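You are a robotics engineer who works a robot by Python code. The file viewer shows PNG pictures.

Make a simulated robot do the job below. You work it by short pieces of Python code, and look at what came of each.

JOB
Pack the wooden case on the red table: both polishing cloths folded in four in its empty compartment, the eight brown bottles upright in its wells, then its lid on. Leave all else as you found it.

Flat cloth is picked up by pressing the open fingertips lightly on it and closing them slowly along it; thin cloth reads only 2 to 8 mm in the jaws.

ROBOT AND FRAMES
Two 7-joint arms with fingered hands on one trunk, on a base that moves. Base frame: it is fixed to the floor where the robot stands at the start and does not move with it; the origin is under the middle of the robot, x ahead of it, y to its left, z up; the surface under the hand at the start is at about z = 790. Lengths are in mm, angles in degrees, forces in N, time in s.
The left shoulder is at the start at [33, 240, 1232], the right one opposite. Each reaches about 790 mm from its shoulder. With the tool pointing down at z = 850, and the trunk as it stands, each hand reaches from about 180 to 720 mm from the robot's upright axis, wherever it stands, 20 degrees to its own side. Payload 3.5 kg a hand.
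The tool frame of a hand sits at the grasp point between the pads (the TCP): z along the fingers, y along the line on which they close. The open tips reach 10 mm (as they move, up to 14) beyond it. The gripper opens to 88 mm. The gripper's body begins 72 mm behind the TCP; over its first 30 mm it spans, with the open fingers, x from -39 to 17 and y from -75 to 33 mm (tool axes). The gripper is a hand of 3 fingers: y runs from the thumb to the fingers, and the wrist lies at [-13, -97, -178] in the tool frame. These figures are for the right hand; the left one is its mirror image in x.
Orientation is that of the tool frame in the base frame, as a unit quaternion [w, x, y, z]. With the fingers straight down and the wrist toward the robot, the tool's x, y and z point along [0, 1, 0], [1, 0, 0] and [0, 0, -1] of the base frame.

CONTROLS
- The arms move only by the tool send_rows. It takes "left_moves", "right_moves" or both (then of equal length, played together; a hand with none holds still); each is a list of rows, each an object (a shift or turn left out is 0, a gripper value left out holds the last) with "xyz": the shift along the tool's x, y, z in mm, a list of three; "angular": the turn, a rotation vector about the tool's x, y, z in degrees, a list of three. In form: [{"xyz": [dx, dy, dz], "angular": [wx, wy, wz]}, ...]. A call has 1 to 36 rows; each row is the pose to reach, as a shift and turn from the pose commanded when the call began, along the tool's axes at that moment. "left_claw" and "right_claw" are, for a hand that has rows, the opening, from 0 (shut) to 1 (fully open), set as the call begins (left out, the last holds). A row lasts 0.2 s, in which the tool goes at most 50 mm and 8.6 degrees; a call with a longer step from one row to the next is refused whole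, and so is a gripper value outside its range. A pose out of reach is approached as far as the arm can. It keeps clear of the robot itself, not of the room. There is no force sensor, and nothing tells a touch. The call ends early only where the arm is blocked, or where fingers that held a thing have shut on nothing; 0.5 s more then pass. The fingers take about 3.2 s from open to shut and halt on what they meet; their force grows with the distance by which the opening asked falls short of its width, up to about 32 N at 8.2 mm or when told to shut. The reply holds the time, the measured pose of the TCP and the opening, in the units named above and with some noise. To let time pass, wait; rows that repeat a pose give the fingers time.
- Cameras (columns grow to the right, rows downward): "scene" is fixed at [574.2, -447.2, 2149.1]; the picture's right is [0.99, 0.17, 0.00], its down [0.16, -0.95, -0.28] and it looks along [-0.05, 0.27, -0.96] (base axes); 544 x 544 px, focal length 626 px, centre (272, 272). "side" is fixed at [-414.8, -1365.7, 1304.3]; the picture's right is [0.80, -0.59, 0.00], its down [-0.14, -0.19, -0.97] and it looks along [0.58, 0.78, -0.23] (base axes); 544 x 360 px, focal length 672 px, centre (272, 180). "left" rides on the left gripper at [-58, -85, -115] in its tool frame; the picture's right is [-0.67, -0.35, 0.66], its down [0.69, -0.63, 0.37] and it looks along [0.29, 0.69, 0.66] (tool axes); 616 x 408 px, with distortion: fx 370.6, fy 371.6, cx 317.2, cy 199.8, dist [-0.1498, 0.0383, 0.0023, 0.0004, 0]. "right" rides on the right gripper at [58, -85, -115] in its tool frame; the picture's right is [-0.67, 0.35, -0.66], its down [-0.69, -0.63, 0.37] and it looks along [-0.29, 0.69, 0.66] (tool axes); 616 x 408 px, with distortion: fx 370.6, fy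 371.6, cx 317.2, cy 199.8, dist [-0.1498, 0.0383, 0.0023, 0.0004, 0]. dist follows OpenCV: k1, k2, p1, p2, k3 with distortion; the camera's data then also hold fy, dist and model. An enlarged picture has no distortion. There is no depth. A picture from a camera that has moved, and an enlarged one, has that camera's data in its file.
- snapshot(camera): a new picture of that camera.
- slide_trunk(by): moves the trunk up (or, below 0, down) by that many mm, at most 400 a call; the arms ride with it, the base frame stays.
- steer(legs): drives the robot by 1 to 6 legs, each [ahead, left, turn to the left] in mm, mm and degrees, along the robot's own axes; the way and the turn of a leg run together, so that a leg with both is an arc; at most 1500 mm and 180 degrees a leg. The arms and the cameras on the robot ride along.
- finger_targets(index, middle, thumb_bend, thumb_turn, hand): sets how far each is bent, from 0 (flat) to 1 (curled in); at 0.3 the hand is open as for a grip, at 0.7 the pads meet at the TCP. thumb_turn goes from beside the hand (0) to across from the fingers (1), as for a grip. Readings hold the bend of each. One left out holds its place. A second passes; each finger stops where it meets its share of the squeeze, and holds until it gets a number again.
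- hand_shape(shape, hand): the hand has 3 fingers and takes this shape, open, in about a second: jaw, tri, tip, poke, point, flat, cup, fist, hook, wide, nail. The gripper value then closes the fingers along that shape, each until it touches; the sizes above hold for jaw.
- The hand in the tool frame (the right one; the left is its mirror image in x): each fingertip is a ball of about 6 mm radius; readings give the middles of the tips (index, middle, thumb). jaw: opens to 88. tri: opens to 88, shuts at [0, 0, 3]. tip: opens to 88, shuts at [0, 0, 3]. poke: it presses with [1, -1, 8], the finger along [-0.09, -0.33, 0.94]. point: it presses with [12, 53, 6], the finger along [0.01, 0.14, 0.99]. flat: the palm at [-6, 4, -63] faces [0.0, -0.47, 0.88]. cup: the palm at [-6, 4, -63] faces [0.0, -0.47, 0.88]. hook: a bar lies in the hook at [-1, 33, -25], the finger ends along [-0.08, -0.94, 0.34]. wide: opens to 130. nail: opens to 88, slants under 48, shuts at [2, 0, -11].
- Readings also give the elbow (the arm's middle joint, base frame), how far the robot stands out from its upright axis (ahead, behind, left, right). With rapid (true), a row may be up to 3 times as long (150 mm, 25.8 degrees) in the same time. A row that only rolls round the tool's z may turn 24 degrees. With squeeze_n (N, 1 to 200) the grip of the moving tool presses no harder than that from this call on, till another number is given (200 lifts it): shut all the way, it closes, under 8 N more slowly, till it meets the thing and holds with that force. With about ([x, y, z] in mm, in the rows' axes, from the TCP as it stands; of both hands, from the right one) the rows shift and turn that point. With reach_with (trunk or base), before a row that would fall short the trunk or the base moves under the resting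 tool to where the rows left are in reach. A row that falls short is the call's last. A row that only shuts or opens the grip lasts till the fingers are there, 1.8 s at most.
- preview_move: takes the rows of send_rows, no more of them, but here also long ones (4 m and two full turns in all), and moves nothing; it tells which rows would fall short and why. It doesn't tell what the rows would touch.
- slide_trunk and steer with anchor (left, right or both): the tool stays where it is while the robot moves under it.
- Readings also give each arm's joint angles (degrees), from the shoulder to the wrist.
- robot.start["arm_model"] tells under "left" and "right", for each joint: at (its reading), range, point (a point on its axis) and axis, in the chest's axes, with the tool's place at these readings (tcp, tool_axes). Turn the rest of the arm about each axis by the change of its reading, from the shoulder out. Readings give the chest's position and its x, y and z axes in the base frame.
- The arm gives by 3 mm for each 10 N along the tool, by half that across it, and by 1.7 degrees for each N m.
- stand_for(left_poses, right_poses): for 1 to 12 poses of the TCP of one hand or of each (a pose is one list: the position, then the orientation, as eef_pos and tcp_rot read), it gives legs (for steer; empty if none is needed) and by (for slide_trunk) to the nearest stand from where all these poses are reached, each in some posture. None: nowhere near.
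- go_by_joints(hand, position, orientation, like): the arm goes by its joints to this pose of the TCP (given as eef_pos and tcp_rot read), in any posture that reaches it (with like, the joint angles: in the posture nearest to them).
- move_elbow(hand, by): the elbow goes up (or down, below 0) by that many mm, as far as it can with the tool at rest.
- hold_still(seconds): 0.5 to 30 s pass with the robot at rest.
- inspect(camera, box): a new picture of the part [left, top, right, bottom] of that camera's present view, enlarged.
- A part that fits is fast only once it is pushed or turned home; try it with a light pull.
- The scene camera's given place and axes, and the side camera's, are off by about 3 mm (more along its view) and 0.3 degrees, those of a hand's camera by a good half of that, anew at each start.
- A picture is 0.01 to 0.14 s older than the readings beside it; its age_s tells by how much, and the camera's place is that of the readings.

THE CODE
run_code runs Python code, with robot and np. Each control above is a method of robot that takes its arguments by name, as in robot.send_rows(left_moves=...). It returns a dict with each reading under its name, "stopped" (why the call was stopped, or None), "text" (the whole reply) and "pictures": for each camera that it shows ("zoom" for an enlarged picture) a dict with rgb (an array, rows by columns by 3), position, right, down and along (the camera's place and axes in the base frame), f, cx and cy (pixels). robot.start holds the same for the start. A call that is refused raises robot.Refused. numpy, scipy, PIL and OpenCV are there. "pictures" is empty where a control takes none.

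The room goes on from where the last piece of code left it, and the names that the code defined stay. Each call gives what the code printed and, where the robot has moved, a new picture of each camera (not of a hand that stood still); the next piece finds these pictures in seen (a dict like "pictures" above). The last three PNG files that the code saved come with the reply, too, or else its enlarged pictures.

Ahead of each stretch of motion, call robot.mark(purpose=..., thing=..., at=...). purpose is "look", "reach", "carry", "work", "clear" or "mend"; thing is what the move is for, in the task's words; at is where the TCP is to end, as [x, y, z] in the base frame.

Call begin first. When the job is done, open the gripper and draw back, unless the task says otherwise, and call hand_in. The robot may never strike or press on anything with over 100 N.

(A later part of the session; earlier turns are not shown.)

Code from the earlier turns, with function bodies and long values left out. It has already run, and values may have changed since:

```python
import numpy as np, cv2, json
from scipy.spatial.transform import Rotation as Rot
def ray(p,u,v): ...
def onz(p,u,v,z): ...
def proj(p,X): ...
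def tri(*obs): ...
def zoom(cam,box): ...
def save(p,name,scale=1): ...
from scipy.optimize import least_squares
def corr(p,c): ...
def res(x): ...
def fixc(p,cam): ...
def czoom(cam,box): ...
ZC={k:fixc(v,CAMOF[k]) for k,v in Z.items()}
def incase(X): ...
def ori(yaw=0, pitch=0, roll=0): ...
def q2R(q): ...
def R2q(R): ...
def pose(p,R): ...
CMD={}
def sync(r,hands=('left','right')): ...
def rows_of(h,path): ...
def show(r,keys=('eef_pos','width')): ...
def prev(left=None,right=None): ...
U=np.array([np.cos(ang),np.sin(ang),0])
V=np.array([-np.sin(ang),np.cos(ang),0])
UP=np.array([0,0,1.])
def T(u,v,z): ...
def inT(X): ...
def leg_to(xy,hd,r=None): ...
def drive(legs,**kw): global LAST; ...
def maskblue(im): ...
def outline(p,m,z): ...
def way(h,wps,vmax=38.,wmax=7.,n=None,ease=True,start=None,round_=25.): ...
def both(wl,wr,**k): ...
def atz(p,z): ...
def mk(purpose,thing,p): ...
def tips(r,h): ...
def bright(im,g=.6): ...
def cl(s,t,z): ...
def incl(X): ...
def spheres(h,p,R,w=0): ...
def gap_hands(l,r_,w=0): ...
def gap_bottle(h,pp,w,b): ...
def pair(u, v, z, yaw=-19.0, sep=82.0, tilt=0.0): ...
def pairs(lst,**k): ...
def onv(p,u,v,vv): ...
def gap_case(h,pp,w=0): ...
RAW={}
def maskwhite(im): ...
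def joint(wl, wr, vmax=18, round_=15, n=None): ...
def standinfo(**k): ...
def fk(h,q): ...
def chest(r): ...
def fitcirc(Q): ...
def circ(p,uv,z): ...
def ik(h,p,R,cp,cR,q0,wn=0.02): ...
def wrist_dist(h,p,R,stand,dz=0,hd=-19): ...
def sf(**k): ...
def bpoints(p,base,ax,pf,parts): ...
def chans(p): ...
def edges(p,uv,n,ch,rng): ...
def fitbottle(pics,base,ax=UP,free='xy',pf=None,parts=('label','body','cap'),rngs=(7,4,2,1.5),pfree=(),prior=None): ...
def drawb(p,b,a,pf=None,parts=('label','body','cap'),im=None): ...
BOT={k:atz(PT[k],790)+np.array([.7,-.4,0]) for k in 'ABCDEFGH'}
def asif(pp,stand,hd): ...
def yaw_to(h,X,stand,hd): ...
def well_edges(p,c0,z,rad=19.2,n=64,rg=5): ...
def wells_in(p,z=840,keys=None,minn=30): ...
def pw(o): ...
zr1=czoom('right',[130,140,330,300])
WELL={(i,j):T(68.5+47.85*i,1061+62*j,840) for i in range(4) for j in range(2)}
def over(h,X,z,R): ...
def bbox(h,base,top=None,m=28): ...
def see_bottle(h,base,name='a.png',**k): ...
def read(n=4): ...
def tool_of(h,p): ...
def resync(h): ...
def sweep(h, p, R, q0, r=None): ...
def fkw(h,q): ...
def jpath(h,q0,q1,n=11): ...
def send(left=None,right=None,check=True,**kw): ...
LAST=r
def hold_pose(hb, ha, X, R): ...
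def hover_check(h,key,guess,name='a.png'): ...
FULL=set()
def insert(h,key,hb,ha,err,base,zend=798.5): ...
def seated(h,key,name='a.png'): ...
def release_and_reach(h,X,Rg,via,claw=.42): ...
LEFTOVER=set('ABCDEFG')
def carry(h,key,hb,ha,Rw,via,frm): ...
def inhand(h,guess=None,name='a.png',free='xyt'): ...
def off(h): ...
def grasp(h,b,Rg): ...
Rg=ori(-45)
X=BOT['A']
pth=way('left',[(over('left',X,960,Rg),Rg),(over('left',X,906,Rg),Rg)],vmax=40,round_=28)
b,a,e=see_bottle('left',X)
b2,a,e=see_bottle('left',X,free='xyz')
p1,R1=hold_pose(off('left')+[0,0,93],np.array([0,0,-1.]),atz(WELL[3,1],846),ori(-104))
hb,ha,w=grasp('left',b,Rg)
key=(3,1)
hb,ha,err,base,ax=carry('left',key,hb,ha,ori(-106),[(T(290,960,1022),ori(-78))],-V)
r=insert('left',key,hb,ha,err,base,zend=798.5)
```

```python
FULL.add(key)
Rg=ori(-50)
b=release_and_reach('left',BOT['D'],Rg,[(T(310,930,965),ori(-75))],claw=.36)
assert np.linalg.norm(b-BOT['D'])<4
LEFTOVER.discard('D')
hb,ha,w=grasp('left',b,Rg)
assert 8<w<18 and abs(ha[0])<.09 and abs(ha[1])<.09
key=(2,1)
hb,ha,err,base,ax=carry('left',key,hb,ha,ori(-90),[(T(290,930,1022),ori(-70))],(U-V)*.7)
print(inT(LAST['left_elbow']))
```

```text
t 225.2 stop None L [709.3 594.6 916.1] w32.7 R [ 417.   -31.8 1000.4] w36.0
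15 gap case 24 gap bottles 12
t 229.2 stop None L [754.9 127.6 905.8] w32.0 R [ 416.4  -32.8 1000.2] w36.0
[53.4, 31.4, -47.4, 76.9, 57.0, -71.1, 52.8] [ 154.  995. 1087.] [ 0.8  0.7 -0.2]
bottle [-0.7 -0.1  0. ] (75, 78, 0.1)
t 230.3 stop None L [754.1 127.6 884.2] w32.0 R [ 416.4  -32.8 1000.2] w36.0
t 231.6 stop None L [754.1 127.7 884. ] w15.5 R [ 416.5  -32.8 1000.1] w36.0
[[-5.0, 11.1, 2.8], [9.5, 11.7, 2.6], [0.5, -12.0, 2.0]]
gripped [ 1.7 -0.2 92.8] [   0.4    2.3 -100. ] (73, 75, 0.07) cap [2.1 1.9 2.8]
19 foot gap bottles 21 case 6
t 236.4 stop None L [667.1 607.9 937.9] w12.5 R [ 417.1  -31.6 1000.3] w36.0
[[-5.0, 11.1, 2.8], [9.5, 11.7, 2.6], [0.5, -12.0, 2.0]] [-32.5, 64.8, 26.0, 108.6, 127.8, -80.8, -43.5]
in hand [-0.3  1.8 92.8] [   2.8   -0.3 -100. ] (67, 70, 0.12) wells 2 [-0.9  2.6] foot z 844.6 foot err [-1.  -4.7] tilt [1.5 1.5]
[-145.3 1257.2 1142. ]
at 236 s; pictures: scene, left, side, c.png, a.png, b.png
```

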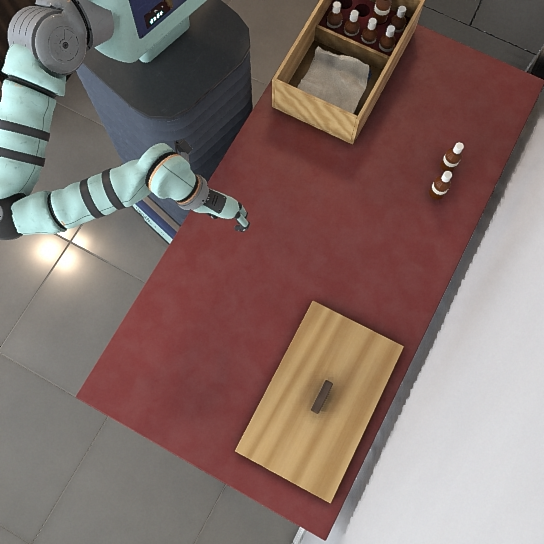

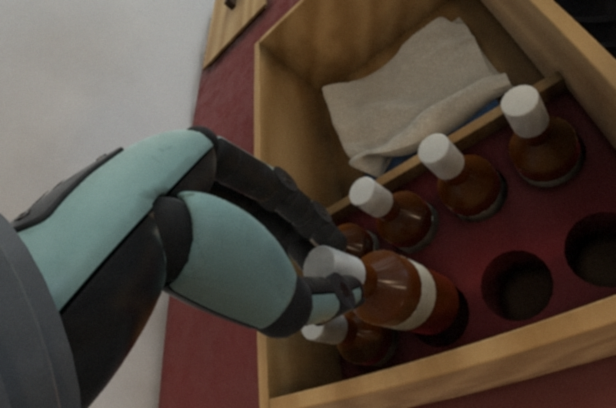

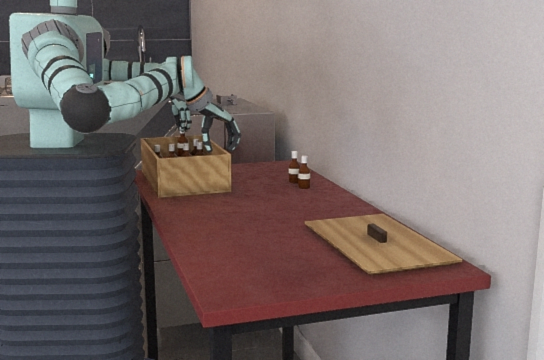

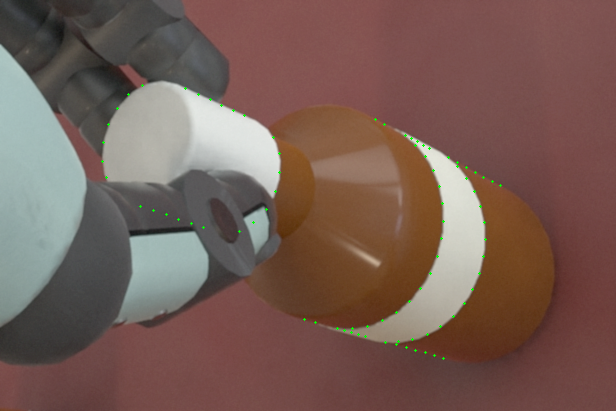

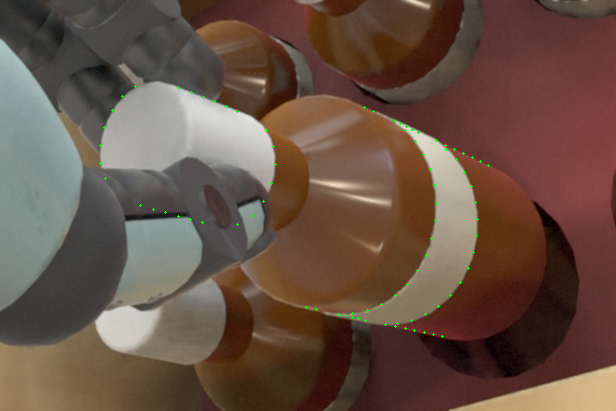

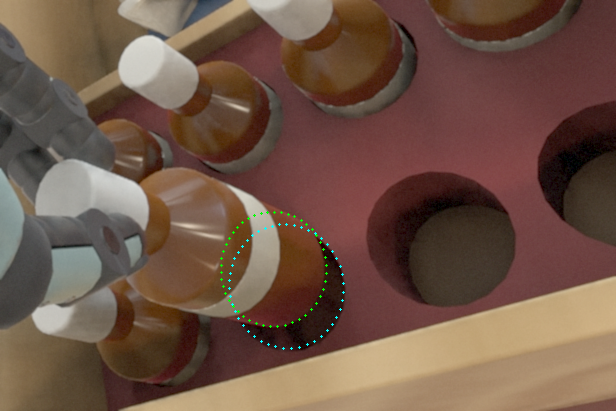

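```python
zc=czoom('scene',[260,0,430,150]);save(zc,'a.png')
old=ZC['case']
def shift_at(u,v,z,s=22):
    A=cv2.cvtColor(old['rgb'],cv2.COLOR_RGB2GRAY).astype(np.float32);B=cv2.cvtColor(zc['rgb'],cv2.COLOR_RGB2GRAY).astype(np.float32)
    y0,x0=max(v-s,0),max(u-s,0);t=A[y0:v+s,x0:u+s];m=12;Y0,X0=max(y0-m,0),max(x0-m,0)
    R_=cv2.matchTemplate(B[Y0:v+s+m,X0:u+s+m],t,cv2.TM_CCOEFF_NORMED);j,i=np.unravel_index(R_.argmax(),R_.shape)
    du,dv=X0+i-x0,Y0+j-y0;return (du,dv),inT(onz(zc,u+du,v+dv,z))[:2]-inT(onz(old,u,v,z))[:2],round(float(R_.max()),2)
for u,v,z in [(40,258,906),(308,380,906),(293,460,790),(515,22,906),(180,88,846)]: print((u,v),shift_at(u,v,z))
zl=czoom('left',[400,190,616,370]);pw(wells_in(zl,keys=[(0,1),(1,1)],minn=22))
save(bright(zl['rgb'],.6),'b.png')
```

```text
(40, 258) ((np.int64(5), np.int64(-1)), array([2.7, 2.4]), 0.79)
(308, 380) ((np.int64(6), np.int64(-3)), array([2.6, 4.1]), 0.79)
(293, 460) ((np.int64(6), np.int64(-3)), array([2.8, 4.4]), 0.98)
(515, 22) ((np.int64(-1), np.int64(0)), array([-0.6, -0.3]), 0.84)
(180, 88) ((np.int64(2), np.int64(-2)), array([0.5, 2.3]), 0.98)
(0, 1) [  66.8 1124.8] 19.19 43
(1, 1) [ 114.6 1125.5] 19.15 61
at 236 s; pictures: a.png, b.png
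```

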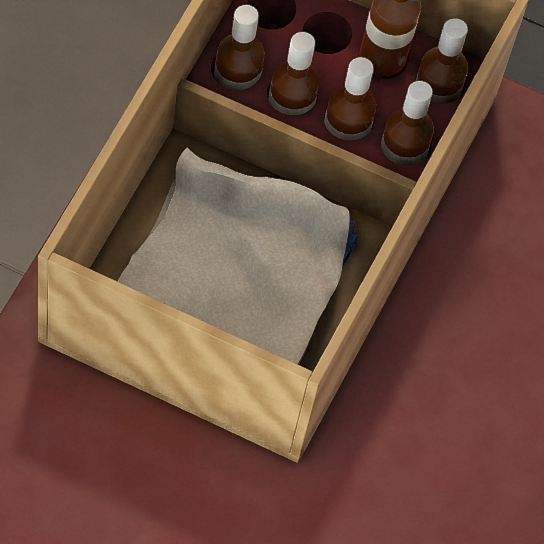

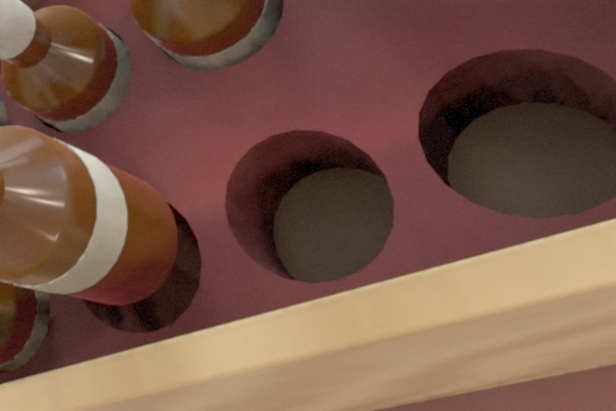

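```python
def set_wells(w01,w11):
    e=(np.array(w11)-w01);e/=np.linalg.norm(e);f=np.array([-e[1],e[0]])
    for i in range(4):
        for j in range(2):
            q=np.array(w01)+47.85*i*e-62*(1-j)*f;WELL[i,j]=T(q[0],q[1],840)
set_wells([66.8,1124.8],[114.6,1125.45])
BOX=[((30,813,789),(42,1173,906)),((240,813,789),(252,1173,906)),((31,811,789),(250,823,906)),((31,1163,789),(250,1174,906)),((31,1018,789),(250,1028,846)),((31,1020,789),(250,1170,840)),((31,810,789),(250,1170,798))]
hb,ha,err,base,ax=hover_check('left',key,hb)
def insert(h,key,hb,ha,err,base,zend=798.5):
    p0,Rc=CMD[h];foot=p0+Rc.apply(hb);tgt=foot-np.r_[err,0];dz=base[2]-foot[2];z0=base[2]
    zs=([z0-.5] if np.linalg.norm(err)>3 else [])+[max(z0-1.5,842.5),840.5,836,828,817,807,801,zend]
    return send(**{h:[hold_pose(hb,ha,atz(tgt,z-dz),Rc) for z in zs]})
r=insert('left',key,hb,ha,err,base,zend=798.3);print(r['left_fingertips'],CMD['left'][0],r['left_joint angles'])
sb=seated('left',key)
```

```text
in hand [-0.3  1.8 92.8] [   2.8   -0.3 -100. ] (66, 70, 0.1) wells 2 [0. 0.] foot z 844.6 foot err [-1.3 -5.6] tilt [1.5 1.5]
t 238.6 stop None L [665.5 610.9 892.4] w12.5 R [ 417.   -31.7 1000.3] w36.0
[[-6.4, 10.7, 3.3], [9.1, 11.7, 1.2], [0.5, -12.0, 2.0]] [665.9 610.4 892.5] [-29.6, 59.5, 21.1, 106.3, 120.2, -79.2, -47.4]
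seated [-0.1 -0.9  0.2] (19, 20, 0.05)
at 239 s; pictures: scene, left, side, b.png, a.png
```

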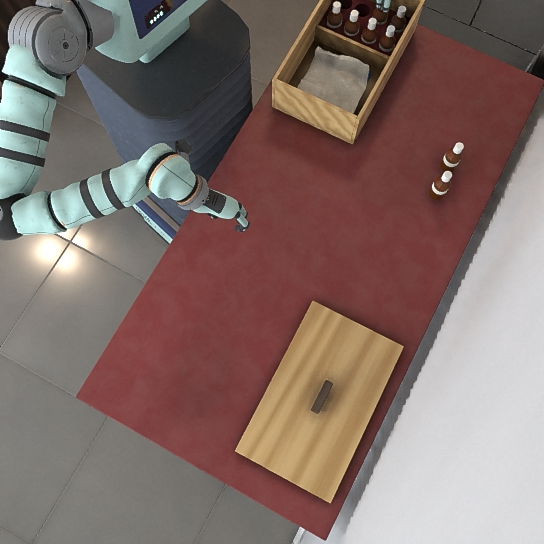

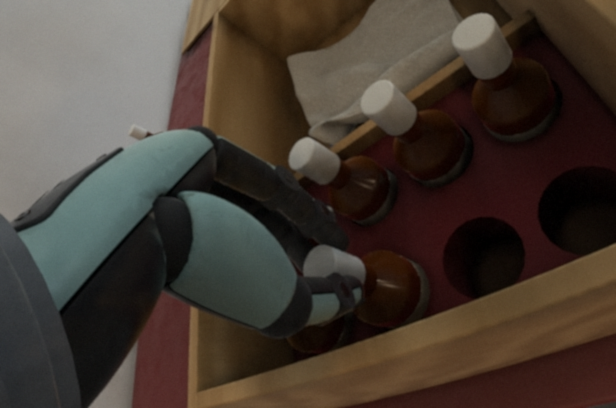

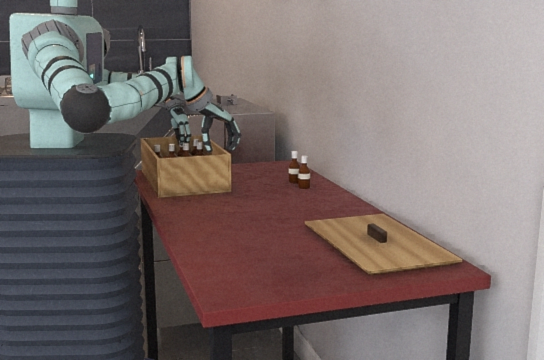

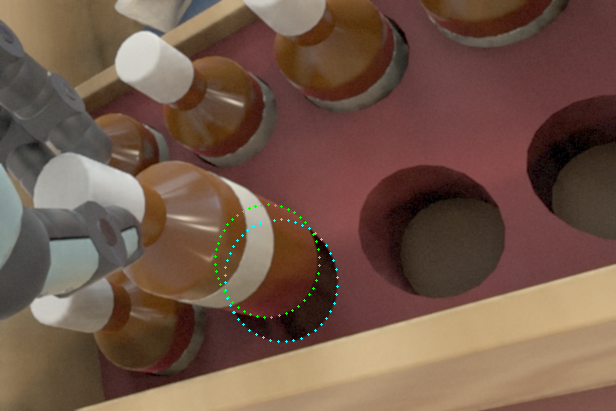

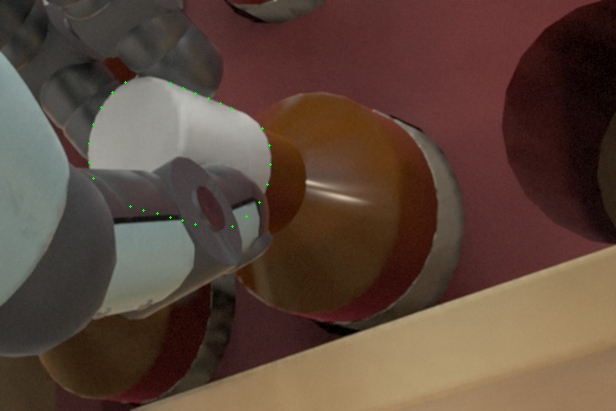

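```python
def release_and_reach(h,X,Rg,via,claw=.27):
    p0,Rc=CMD[h];ey=Rc.apply([0,1,0])
    mk('clear','brown bottle',atz(p0,935))
    send(**{h:[(p0+UP*d+ey*s,Rc) for d,s in ((0,.5),(1,1.2),(7,1.5),(22,1.5))]},**{h+'_claw':claw},check=False)
    pth=way(h,[(atz(p0,950),Rc)]+via+[(over(h,X,950,Rg),Rg),(over(h,X,906,Rg),Rg)],vmax=42,round_=28)
    print(len(pth),'gap case',round(min(gap_case(h,a,37) for a in pth)),'gap bottles',round(min(gap_bottle(h,a,37,atz(BOT[k],890)) for a in pth for k in LEFTOVER)))
    mk('reach','brown bottle',over(h,X,883,Rg))
    r=send(**{h:pth},**{h+'_claw':.4});print(r[h+'_joint angles'],np.round(inT(r[h+'_elbow'])),np.round(np.array(r[h+'_eef_pos'])-CMD[h][0],1))
    b,a,e=see_bottle(h,X);print('bottle',np.round(b-X,1),e);return b
FULL.add(key)
Rg=ori(-33)
b=release_and_reach('left',BOT['B'],Rg,[(T(310,1000,965),ori(-62))])
assert np.linalg.norm(b-BOT['B'])<4
LEFTOVER.discard('B')
hb,ha,w=grasp('left',b,Rg)
assert 8<w<18 and abs(ha[0])<.09 and abs(ha[1])<.09
key=(1,1)
hb,ha,err,base,ax=carry('left',key,hb,ha,ori(-82),[(T(300,1000,1022),ori(-58))],(U-V)*.7)
print(inT(LAST['left_elbow']))
```

```text
t 240.6 stop None L [665.6 609.5 914.4] w23.8 R [ 416.8  -31.8 1000.3] w36.0
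14 gap case 24 gap bottles 12
t 243.7 stop None L [878.3 263.5 906.9] w34.3 R [ 416.6  -32.2 1000.3] w36.0
[45.2, 39.8, -30.2, 70.4, 57.0, -70.8, 45.6] [ 136. 1056. 1082.] [0.4 0.4 0.9]
bottle [-1.  0.  0.] (76, 81, 0.09)
t 245.3 stop None L [877.5 263.8 883.6] w34.3 R [ 416.7  -32.5 1000.2] w36.0
t 246.4 stop None L [877.5 263.7 883.7] w17.2 R [ 416.7  -32.4 1000.3] w36.0
[[-4.7, 11.2, 2.5], [8.8, 14.1, 2.5], [-0.9, -11.7, 2.5]]
gripped [ 2.4  0.6 92.8] [  1.3   2.9 -99.9] (71, 74, 0.07) cap [3.5 3.2 2.8]
18 foot gap bottles 21 case 6
t 250.7 stop None L [617.9 627.7 937.9] w13.9 R [ 416.7  -31.6 1000.4] w36.0
[[-4.3, 11.1, 3.0], [9.8, 12.6, 3.4], [-0.9, -11.7, 2.5]] [-37.2, 46.3, 38.2, 119.4, 121.2, -92.4, -32.4]
in hand [ 3.1  0.5 92.8] [   0.6    2.4 -100. ] (64, 69, 0.12) wells 1 [-0.3  0.5] foot z 844.7 foot err [-0.3 -0.1] tilt [-0.2  0.3]
[-214.8 1219.5 1087. ]
at 251 s; pictures: scene, left, side, c.png, a.png, b.png
```

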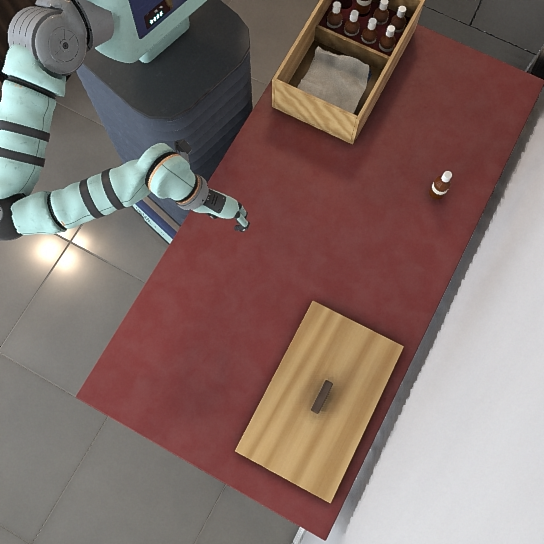

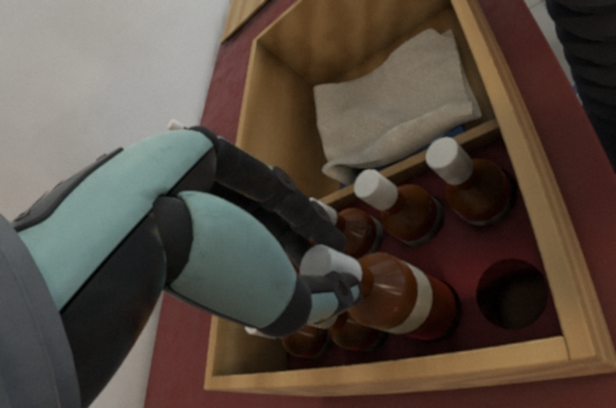

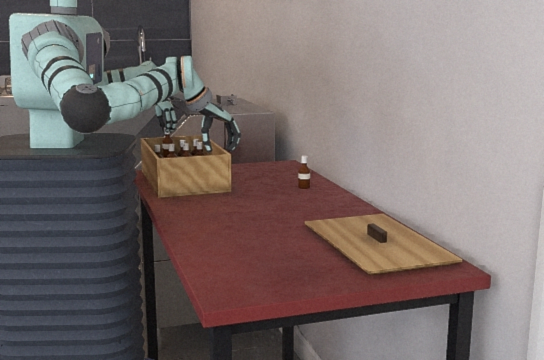

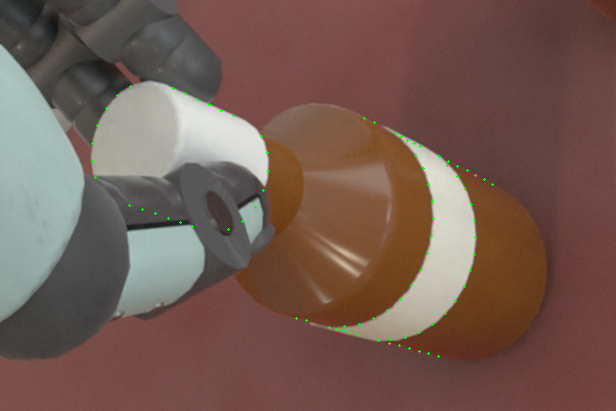

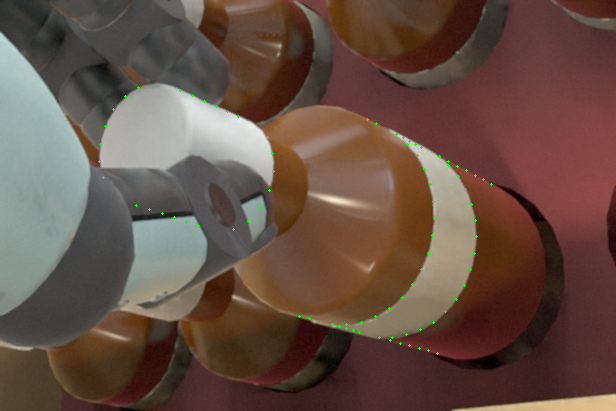

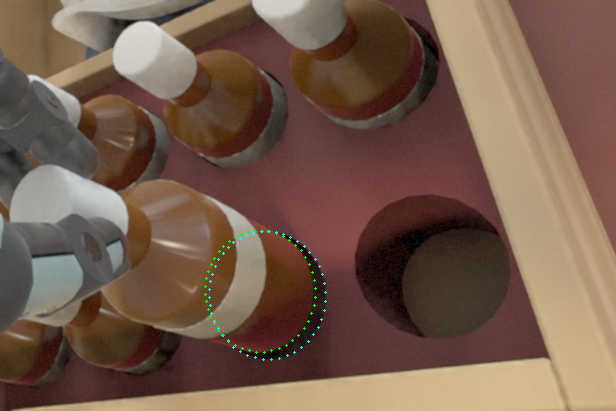

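```python
r=insert('left',key,hb,ha,err,base,zend=798.3);print(r['left_fingertips'],CMD['left'][0],r['left_joint angles'])
sb=seated('left',key);assert abs(sb[2]-798.5)<3
FULL.add(key)
Rg=ori(-38)
b=release_and_reach('left',BOT['C'],Rg,[(T(290,970,965),ori(-60))])
assert np.linalg.norm(b-BOT['C'])<4
WELL[0,1]=WELL[0,1]+np.array([-.3,.5,0])
p1,R1=hold_pose(off('left')+[0,0,93],np.array([0,0,-1.]),atz(WELL[0,1],846),ori(-86))
t=prev(left=way('left',[(atz(CMD['left'][0],1012),Rg),(T(280,970,1022),ori(-58)),(atz(p1,1020),R1),(p1,R1),(atz(p1,892),R1)]));print(t)
assert t.startswith('every')
LEFTOVER.discard('C')
hb,ha,w=grasp('left',b,Rg)
assert 8<w<18.5 and abs(ha[0])<.09 and abs(ha[1])<.09
key=(0,1)
hb,ha,err,base,ax=carry('left',key,hb,ha,ori(-86),[(T(280,970,1022),ori(-58))],(U-V)*.7)
print(inT(LAST['left_elbow']))
```

```text
t 252.5 stop None L [619.5 627.  891.9] w13.9 R [ 416.7  -31.7 1000.4] w36.0
[[-4.3, 11.1, 3.0], [9.4, 12.9, 3.0], [0.8, -12.0, 1.4]] [619.9 626.3 892.4] [-33.6, 41.4, 33.3, 115.0, 115.3, -92.5, -36.9]
seated [1.2 0.  0.2] (20, 21, 0.05)
t 254.7 stop None L [619.2 625.7 913.7] w25.4 R [ 416.6  -31.7 1000.3] w36.0
16 gap case 24 gap bottles 12
t 258.2 stop None L [857.9 189.8 906.2] w36.6 R [ 416.5  -32.5 1000.2] w36.0
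[49.2, 26.0, -22.9, 62.3, 48.9, -73.4, 38.4] [ 143.  985. 1069.] [0.1 0.3 0.2]
bottle [-0.6 -0.   0. ] (75, 76, 0.07)
every row is in reach
left fingertips at the last pose, as now bent (base frame): [[571.0, 617.0, 888.0], [586.0, 618.0, 888.0], [573.0, 666.0, 889.0]]
t 259.3 stop None L [857.6 190.1 884. ] w36.6 R [ 416.5  -32.6 1000.2] w36.0
t 260.7 stop None L [857.5 190.  884.1] w14.2 R [ 416.5  -32.7 1000.2] w36.0
[[-5.3, 11.4, 3.1], [9.8, 10.9, 3.2], [-0.7, -12.2, 1.7]]
gripped [ 1.9  0.5 92.8] [   1.    1. -100.] (71, 72, 0.08) cap [2.8 1.4 2.8]
20 foot gap bottles 21 case 6
t 265.1 stop None L [573.2 641.7 938.3] w13.5 R [ 416.6  -31.7 1000.4] w36.0
[[-5.5, 9.9, 2.0], [8.7, 11.1, 2.9], [-0.7, -12.2, 1.7]] [-33.5, 31.0, 47.1, 125.2, 127.6, -118.1, -25.2]
in hand [-0.1 -1.1 92.8] [  2.7   2.6 -99.9] (54, 56, 0.12) wells 0 [0. 0.] foot z 845.1 foot err [-3.1  1.8] tilt [ 1.  -0.9]
[-238.  1167.1 1034. ]
at 265 s; pictures: scene, left, side, c.png, a.png, b.png
```

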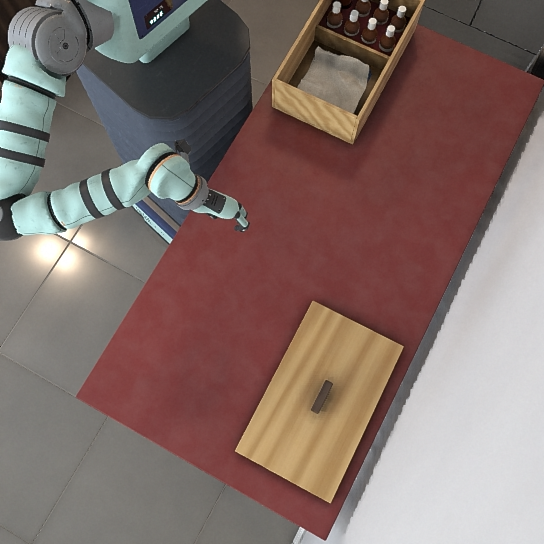

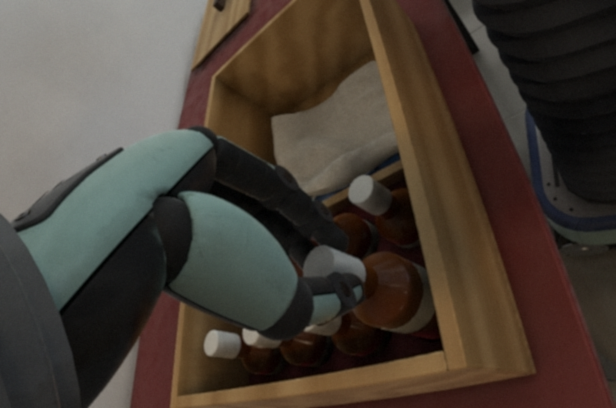

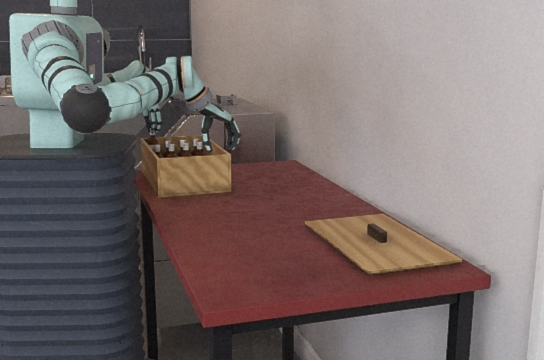

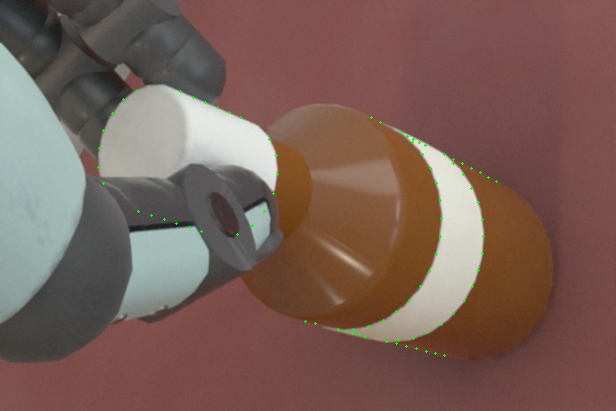

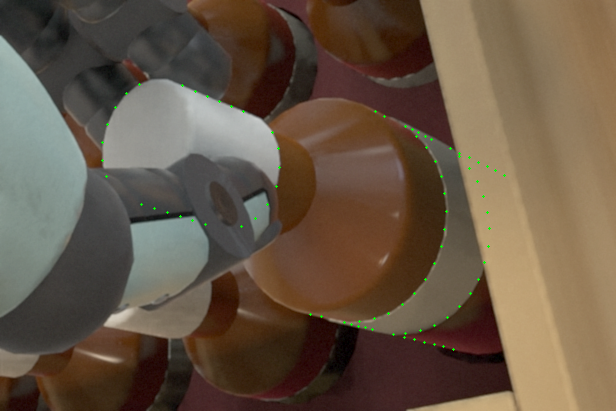

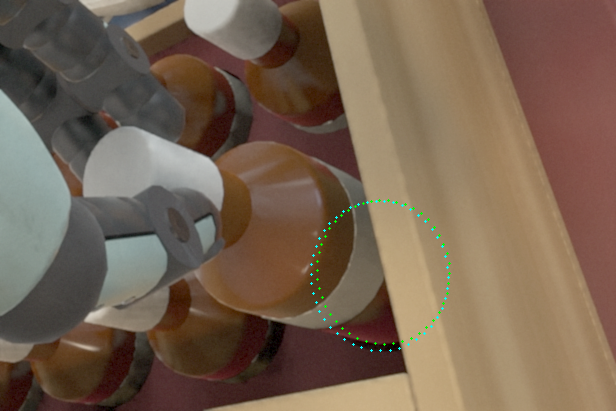

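```python
r=insert('left',key,hb,ha,err,base,zend=798.3);print(r['left_fingertips'],CMD['left'][0],r['left_joint angles'])
sb=seated('left',key)
save(zoom('side',[130,110,240,185]),'c.png')
```

```text
t 267.2 stop None L [574.9 641.4 892.1] w12.9 R [ 416.4  -31.8 1000.5] w36.0
[[-5.5, 9.9, 2.0], [8.7, 11.1, 2.9], [-0.7, -12.2, 1.7]] [575.6 640.  891.9] [-30.1, 23.7, 45.0, 120.6, 121.0, -119.6, -32.7]
seated [0.6 0.  0.1] (15, 18, 0.05)
at 267 s; pictures: scene, left, side, a.png, c.png
```

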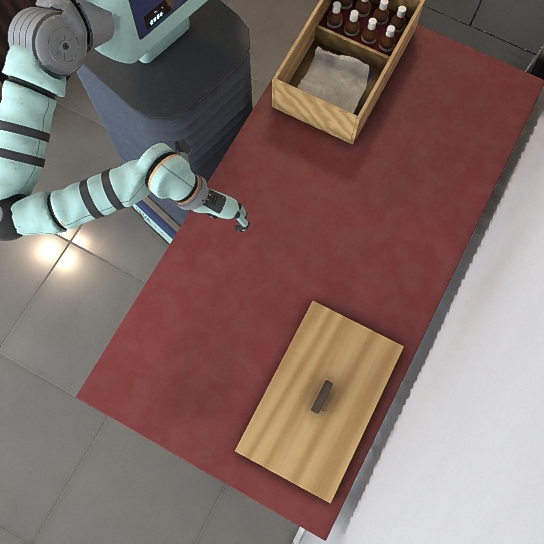

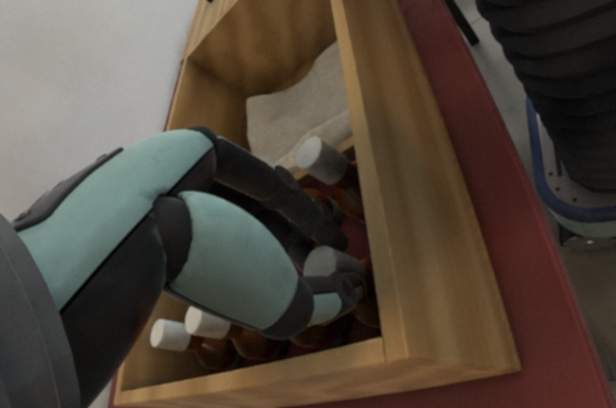

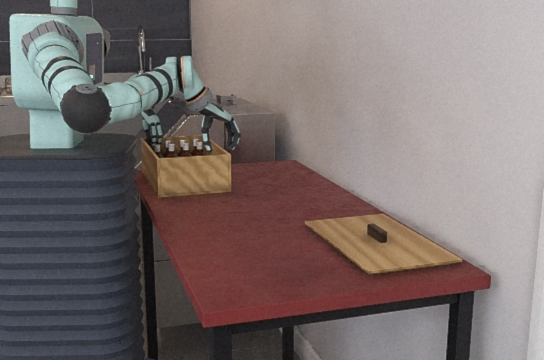

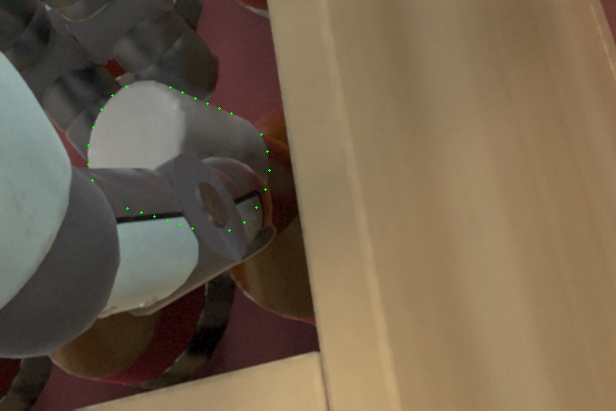

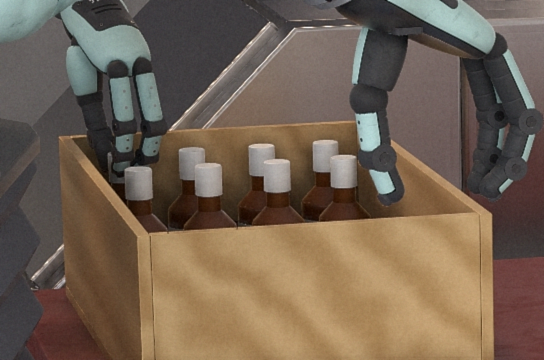

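```python
FULL.add(key)
h='left';p0,Rc=CMD[h];ey=Rc.apply([0,1,0])
park=T(200,1060,1075)
mk('clear','brown bottle',park)
send(left=[(p0+UP*d+ey*s,Rc) for d,s in ((0,.5),(1,1.2),(7,1.5),(22,1.5))],left_claw=.27,check=False)
r=send(left=way('left',[(atz(p0,960),Rc),(park,ori(-70))],vmax=38,round_=28));print(r['left_joint angles'],inT(r['left_elbow']))
save(zoom('side',[345,250,405,290]),'a.png');save(zoom('side',[440,245,500,285]),'b.png');save(zoom('side',[350,212,410,252]),'c.png')
```

```text
t 269.4 stop None L [575.3 639.2 913.8] w23.8 R [ 416.5  -31.8 1000.3] w36.0
t 272.0 stop None L [ 682.   534.7 1074.2] w23.8 R [ 417.   -31.8 1000.4] w36.0
[-13.5, 62.7, 38.4, 124.9, 123.2, -102.7, 14.1] [ -83.8 1244.5 1114. ]
at 272 s; pictures: scene, left, side, a.png, b.png, c.png
```

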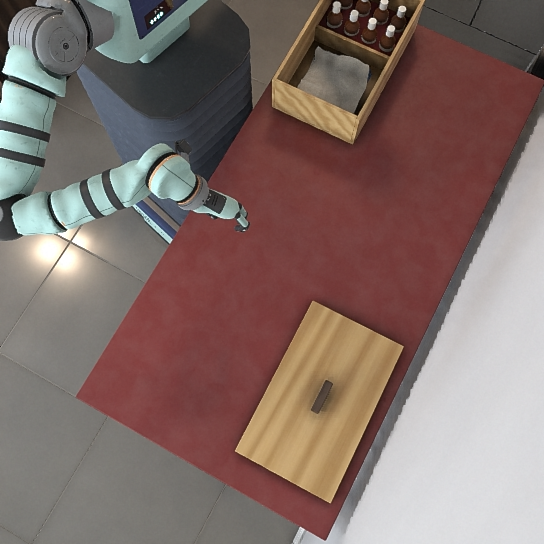

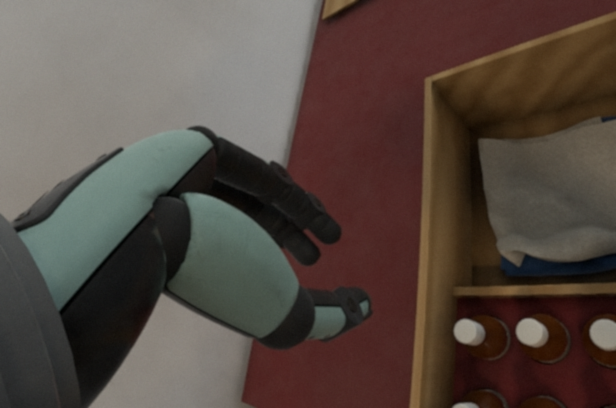

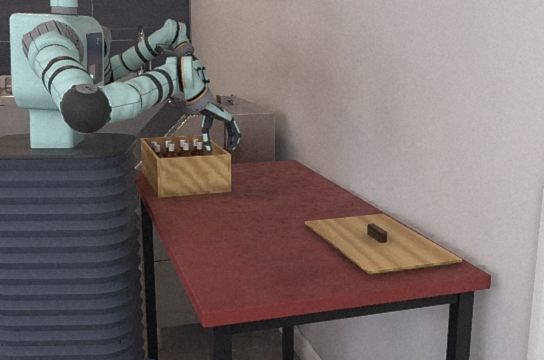

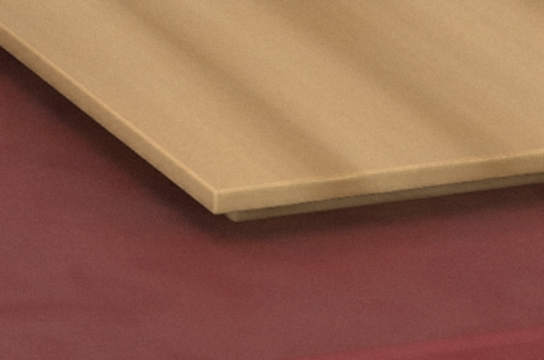

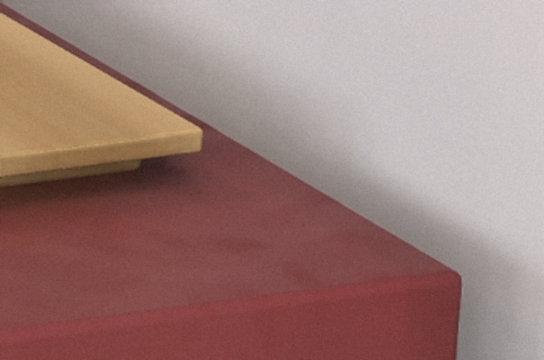

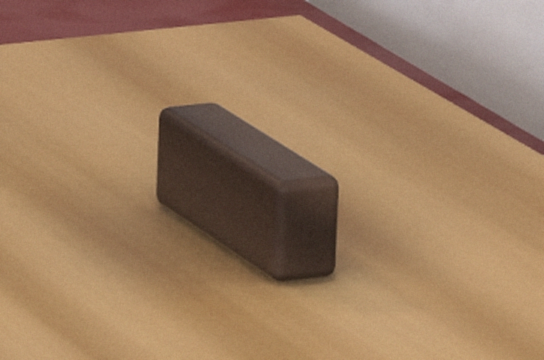

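```python
za,zb_,zh=czoom('side',[345,250,405,290]),czoom('side',[440,245,500,285]),czoom('side',[350,212,410,252])
print('plate corner top',inT(onz(za,216,191,803)),'bottom',inT(onz(za,216,214,798)),'plug foot',inT(onz(za,232,221,790)),inT(onz(za,222,214,792)))
print('plate corner top',inT(onz(zb_,202,128,803)),'bottom',inT(onz(zb_,202,151,798)),'plug foot',inT(onz(zb_,136,169,790)))
sh=czoom('scene',[292,366,352,426]);save(bright(sh['rgb'],.7),'a.png')
for z in (824,826,828): print(z,[np.round(inT(onz(zh,u,v,z))[:2],1) for u,v in [(161,108),(218,101),(340,178),(280,184)]])
print('handle foot',[np.round(inT(onz(zh,u,v,803))[:2],1) for u,v in [(157,203),(280,281),(336,274)]])
RAW['lrim']=robot.snapshot(camera='left')['pictures']['left']
save(bright(zoom('left',[400,40,616,300])['rgb'],.7),'b.png')
save(zoom('side',[132,125,242,205]),'c.png')
```

```text
plate corner top [352.1  62.6 803. ] bottom [351.7  61.4 798. ] plug foot [362.4  74.8 790. ] [359.8  74.8 792. ]
plate corner top [572.1  67.5 803. ] bottom [571.3  65.6 798. ] plug foot [562.   78.1 790. ]
824 [array([458.1, 293.4]), array([475.3, 294.7]), array([476. , 225.7]), array([459.2, 225.7])]
826 [array([455.3, 287.6]), array([472.4, 288.9]), array([473.1, 220.2]), array([456.3, 220.2])]
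828 [array([452.4, 281.8]), array([469.5, 283. ]), array([470.2, 214.6]), array([453.5, 214.7])]
handle foot [array([450.8, 278.7]), array([453.5, 212.4]), array([469.5, 213.2])]
at 272 s; pictures: a.png, b.png, c.png
```

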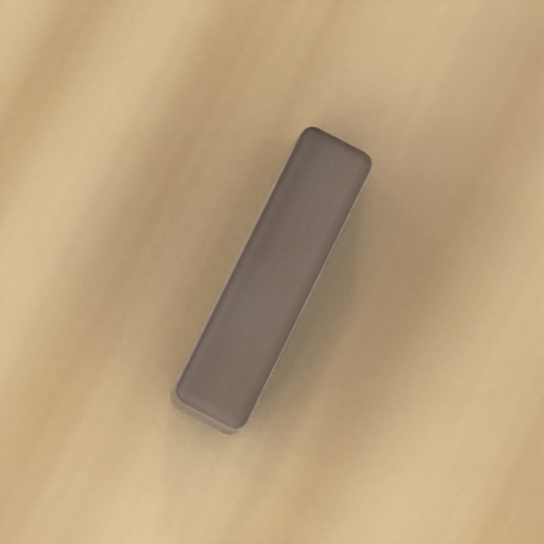

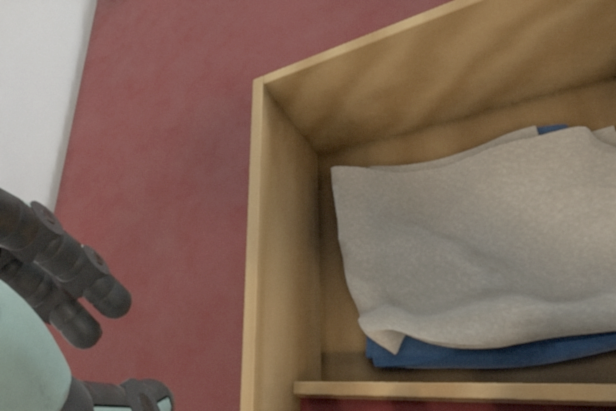

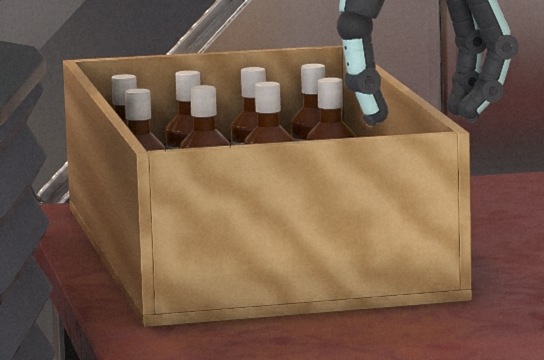

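```python
def line_edges(p,A,B,rng,n=24,thr=10):
    if '_f' not in p: p['_f']=cv2.GaussianBlur(p['rgb'].astype(np.float32),(0,0),1.0)
    f=p['_f'];H,W=f.shape[:2];ts=np.linspace(.04,.96,n);X=A+ts[:,None]*(B-A)
    front=(X-p['position'])@p['along']>20
    uv=proj(p,X);t=proj(p,X+(B-A)*1e-3)-uv;nn=np.c_[-t[:,1],t[:,0]];nn/=np.linalg.norm(nn,axis=1)[:,None];out=[]
    for i in range(n):
        if not front[i]: continue
        sc=p['f']/((X[i]-p['position'])@p['along']);rg=max(rng*sc,3);s=np.arange(-rg-1,rg+1.01,.25);q=uv[i]-.5+s[:,None]*nn[i]
        if q.min()<0 or q[:,0].max()>W-1 or q[:,1].max()>H-1: continue
        v=cv2.remap(f,q[:,0].astype(np.float32)[None],q[:,1].astype(np.float32)[None],cv2.INTER_LINEAR)[0]
        g=np.linalg.norm(v[8:]-v[:-8],axis=1);k=np.argmax(g)
        if g[k]>thr and 0<k<len(g)-1:
            w=np.maximum(g-.6*g[k],0);w[np.abs(np.arange(len(g))-k)>8]=0;out.append((ts[i],uv[i]+nn[i]*(w@s[4:-4])/w.sum(),nn[i],sc))
    return out
def fit_lines(model,x0,items,rngs=(5,3,1.5),prior=None,n=24):
    # model(x)->{name:(A,B)}; items: [(picture,[names],weight)]
    x=np.array(x0,float)
    for rg in rngs:
        M=model(x);obs=[(p,nm,w,line_edges(p,*M[nm],rg,n)) for p,ns,w in items for nm in ns];obs=[o for o in obs if len(o[3])>2]
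        def parts(x):
            M=model(x);o=[]
            for p,nm,w,E_ in obs:
                A,B=M[nm];ts=np.array([e[0] for e in E_]);uv=proj(p,A+ts[:,None]*(B-A))
                o.append(((uv-np.array([e[1] for e in E_]))*np.array([e[2] for e in E_])).sum(1)/np.array([e[3] for e in E_]))
            return o
        def f(x): return np.concatenate([r*o[2] for r,o in zip(parts(x),obs)]+([prior(x)] if prior else []))
        x=least_squares(f,x,loss='cauchy',f_scale=max(.4,rg/6)).x
    return x,[(o[1],len(r),round(float(np.median(r)),1)) for r,o in zip(parts(x),obs)]
def draw_lines(p,M,names=None,g=.75):
    im=bright(p['rgb'],g).copy()
    for nm,(A,B) in M.items():
        if names and nm not in names: continue
        X=A+np.linspace(0,1,40)[:,None]*(B-A);X=X[(X-p['position'])@p['along']>20]
        if len(X):
            for u,v in proj(p,X):
                if abs(u)<2000 and abs(v)<2000: cv2.circle(im,(int(u),int(v)),1,(0,255,0),-1)
    return im
def rect(c,R,w,l,dz,tag):
    P_=[c+R.apply([a*w/2,b*l/2,dz]) for a,b in ((-1,-1),(1,-1),(1,1),(-1,1))]
    return {tag+'R':(P_[0],P_[1]),tag+'F':(P_[1],P_[2]),tag+'L':(P_[2],P_[3]),tag+'N':(P_[3],P_[0])},P_   # R: -v end, F: +u side, L: +v end, N: -u side
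def lid_model(x,w=219.3,l=358.5):
    c=np.array(x[:3]);R=Rot.from_euler('zyx',[x[3],x[4],x[5]],degrees=True)
    return {**rect(c,R,w,l,0,'t')[0],**rect(c,R,w,l,-5,'b')[0]}
sl_=czoom('scene',[225,290,415,510]);sd_=czoom('side',[295,200,475,290]);rl=czoom('right',[280,120,470,408])
c0=T(459.7,243.9,803)
x,info=fit_lines(lambda x:lid_model([x[0],x[1],x[2],x[3],0,0],x[4],x[5]),[*c0,-18,219.3,358.5],[(sl_,['tR','tF','tL','tN'],1),(sd_,['tF','tL','bR','bN'],1),(rl,['tF','tL'],1)])
print('lid',inT(x[:3]),np.round(x[3:],2),info);LID0=x
def case_model(x,w=None,l=None):
    c=np.array(x[:3]);R=Rot.from_euler('z',x[3],degrees=True);w=w or LID0[4];l=l or LID0[5]
    a,Pt=rect(c,R,w,l,0,'o');b,_=rect(c,R,w-16,l-16,0,'i');d,Pb=rect(atz(c,790),R,w,l,0,'g')
    return {**a,**b,**d,**{'v%d'%i:(Pt[i],Pb[i]) for i in range(4)}}
l1=czoom('left',[400,0,616,200]);l2=czoom('left',[395,200,500,408])
for items,nm in (([(l1,['oR','oF','iR','iF'],1),(l2,['oF','iF'],1)],'left'),):
    x,info=fit_lines(lambda x:case_model([x[0],x[1],x[2],x[3]]),[*T(140.5,992,906),-18.2],items,rngs=(3,2,1.2),prior=lambda x:np.array([(x[2]-906)/3]));print(nm,inT(x[:3]),round(x[3],2),info)
save(draw_lines(l1,case_model(x),['oR','oF','iR','iF','v1']),'a.png');CASE=x
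cs=czoom('scene',[260,0,430,150]);cd=czoom('side',[132,125,242,205])
save(draw_lines(cs,case_model(x),['oR','oF','oN','oL','v0','v1','gR']),'b.png');save(draw_lines(cd,case_model(x),['oR','oF','oN','oL','v0','v1','v3','gR','gN']),'c.png')
```

```text
lid [459.5 243.6 802.6] [-18.2 220.3 360.3] [('tR', 24, -0.1), ('tF', 24, -0.1), ('tL', 24, 0.1), ('tN', 24, 0.1), ('tF', 24, 0.1), ('tL', 24, -0.2), ('bR', 24, 0.3), ('bN', 24, -0.4), ('tF', 7, -1.3), ('tL', 24, -0.0)]
left [139.8 988.6 906. ] -18.11 [('oR', 21, 0.0), ('oF', 9, -0.1), ('iR', 22, -0.1), ('iF', 9, 0.1), ('oF', 13, -0.0), ('iF', 13, -0.0)]
at 272 s; pictures: a.png, b.png, c.png
```

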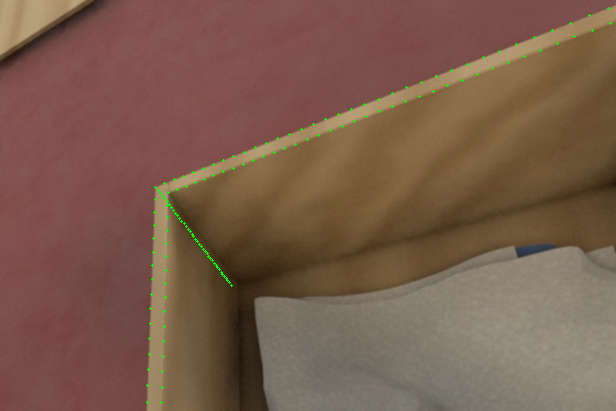

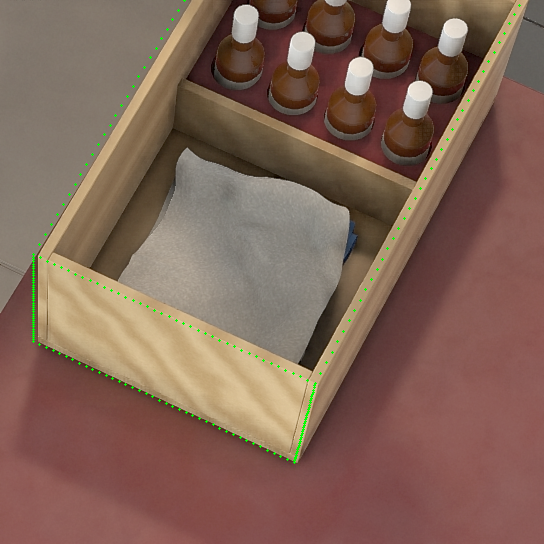

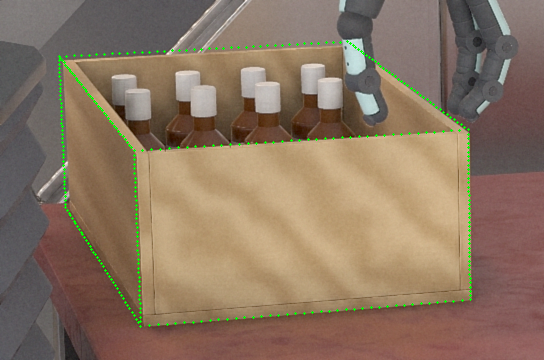

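```python
pics=[(ZC['r_case'],['oN','iN','oL','iL']),(fixc(RAW['rc1'],'right'),['oN','iN','oL','iL']),(fixc(RAW['rc2'],'right'),['oN','oL','oF','oR']),(fixc(RAW['rc3'],'right'),['oN','oL']),(fixc(RAW['lc3'],'left'),['oR','oF']),(zr1,['iN','iL']),(zl if False else fixc(RAW['rc1full'],'right'),['oN','oL'])]
x,info=fit_lines(lambda x:case_model(x[:4],x[4],x[5]),[*T(140.3,989,905),-19,217,358],[(p,n,1) for p,n in pics],rngs=(3,2,1.2))
print('before shift',inT(x[:3]),np.round(x[3:],2),info);CW,CL,CZ=x[4],x[5],x[2];C_old=x
wc=np.mean([T(68.5+47.85*i,1061+62*j,840) for i in range(4) for j in range(2)],0);rel=Rot.from_euler('z',-x[3],degrees=True).apply(x[:3]-wc);print('centre from wells',rel)
x,info=fit_lines(lambda x:case_model([x[0],x[1],CZ,x[2]],CW,CL),[*T(141,991,905)[:2],-18.2],[(l1,['oR','oF','iR','iF'],1),(l2,['oF','iF'],1)],rngs=(3,2,1.2));print('now, left cam',inT(x[:2]),round(x[2],2),info)
CASE=np.array([x[0],x[1],CZ,x[2]])
print('now, from wells',inT(np.mean(list(WELL.values()),0)+Rot.from_euler('z',x[2],degrees=True).apply(rel)))
for p,ns,nm in ((cs,['oR','oF','oN','v0','v1','gR'],'scene'),(cd,['oR','oL','v0','v1','v3','gR'],'side')):
    x,info=fit_lines(lambda x:case_model([x[0],x[1],CZ,x[2]],CW,CL),CASE[[0,1,3]],[(p,ns,1)],rngs=(4,2,1.2));print(nm,inT(x[:2]),round(x[2],2),info)
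save(draw_lines(fixc(RAW['rc2'],'right'),case_model(C_old[:4],CW,CL),['oN','oL','oF','oR']),'a.png')
save(draw_lines(cd,case_model(CASE,CW,CL),['oR','oF','oN','oL','v0','v1','v3','gR','gN']),'c.png')
Rl=ori(LID0[3])
for stand,hd in (((-205,470),-12),((-205,500),-8),((-205,440),-19)):
    g=atz(LID0[:3],819);print(stand,hd,round(wrist_dist('right',g,Rl,stand,0,hd)))
    R_=[(atz(g,900),Rl),(g,Rl),(atz(g,900),Rl),(T(250,300,990),Rl)];print(prev(right=asif(R_,stand,hd)).split('\n')[0])
for stand,hd in (((-260,900),-19),((-260,1000),-19),((-240,930),-8),((-260,1080),-19)):
    g=atz(CASE[:3],990);R_=[(g,Rl),(atz(g,925),Rl)];print(stand,hd,round(wrist_dist('right',g,Rl,stand,0,hd)),prev(right=asif(R_,stand,hd),left=asif([(T(200,stand[1]+380,1100),ori(-50))]*2,stand,hd)).split('\n')[:2])
```

```text
before shift [140.8 989.9 906.5] [-18.9 220.4 351.8] [('oN', 18, -0.1), ('iN', 19, 0.3), ('oL', 18, -0.1), ('iL', 18, 0.2), ('oN', 16, -0.4), ('iN', 17, 0.8), ('oL', 15, 0.1), ('iL', 14, -0.2), ('oN', 24, 0.3), ('oL', 24, -0.4), ('oF', 15, -0.0), ('oR', 18, -0.1), ('oN', 18, -0.3), ('oL', 14, 0.3), ('oR', 14, 0.1), ('iL', 4, -0.6), ('oN', 19, -0.4), ('oL', 14, 0.0)]
centre from wells [   0.3 -102.1   66.5]
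now, left cam [139.4 992.8   0. ] -18.12 [('oR', 21, 0.0), ('oF', 9, -0.0), ('iF', 9, 0.1), ('oF', 13, -0.0), ('iF', 13, 0.0)]
now, from wells [140.8 992.7 906.5]
scene [138.  992.1   0. ] -17.39 [('oR', 23, -0.4), ('oF', 10, 0.8), ('v0', 24, 0.1), ('v1', 24, -0.1), ('gR', 14, -1.2)]
side [141.1 982.3   0. ] -18.19 [('oR', 23, -0.6), ('oL', 23, 1.1), ('v0', 24, 0.1), ('v1', 24, -0.8), ('v3', 23, 0.0), ('gR', 24, 0.2)]
(-205, 470) -12 558
every row is in reach
(-205, 500) -8 545
every row is in reach
(-205, 440) -19 585
every row is in reach
(-260, 900) -19 422 ['every row is in reach', 'left fingertips at the last pose, as now bent (base frame): [[789.0, 409.0, 1096.0], [803.0, 416.0, 1097.0], [779.0, 444.0, 1098.0]]']
(-260, 1000) -19 353 ['every row is in reach', 'left fingertips at the last pose, as now bent (base frame): [[789.0, 409.0, 1096.0], [803.0, 416.0, 1097.0], [779.0, 444.0, 1098.0]]']
(-240, 930) -8 351 ['every row is in reach', 'left fingertips at the last pose, as now bent (base frame): [[772.0, 309.0, 1096.0], [787.0, 312.0, 1097.0], [768.0, 345.0, 1098.0]]']
(-260, 1080) -19 310 ['every row is in reach', 'left fingertips at the last pose, as now bent (base frame): [[789.0, 409.0, 1096.0], [803.0, 416.0, 1097.0], [779.0, 444.0, 1098.0]]']
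at 272 s; pictures: scene, side, a.png, c.png
```

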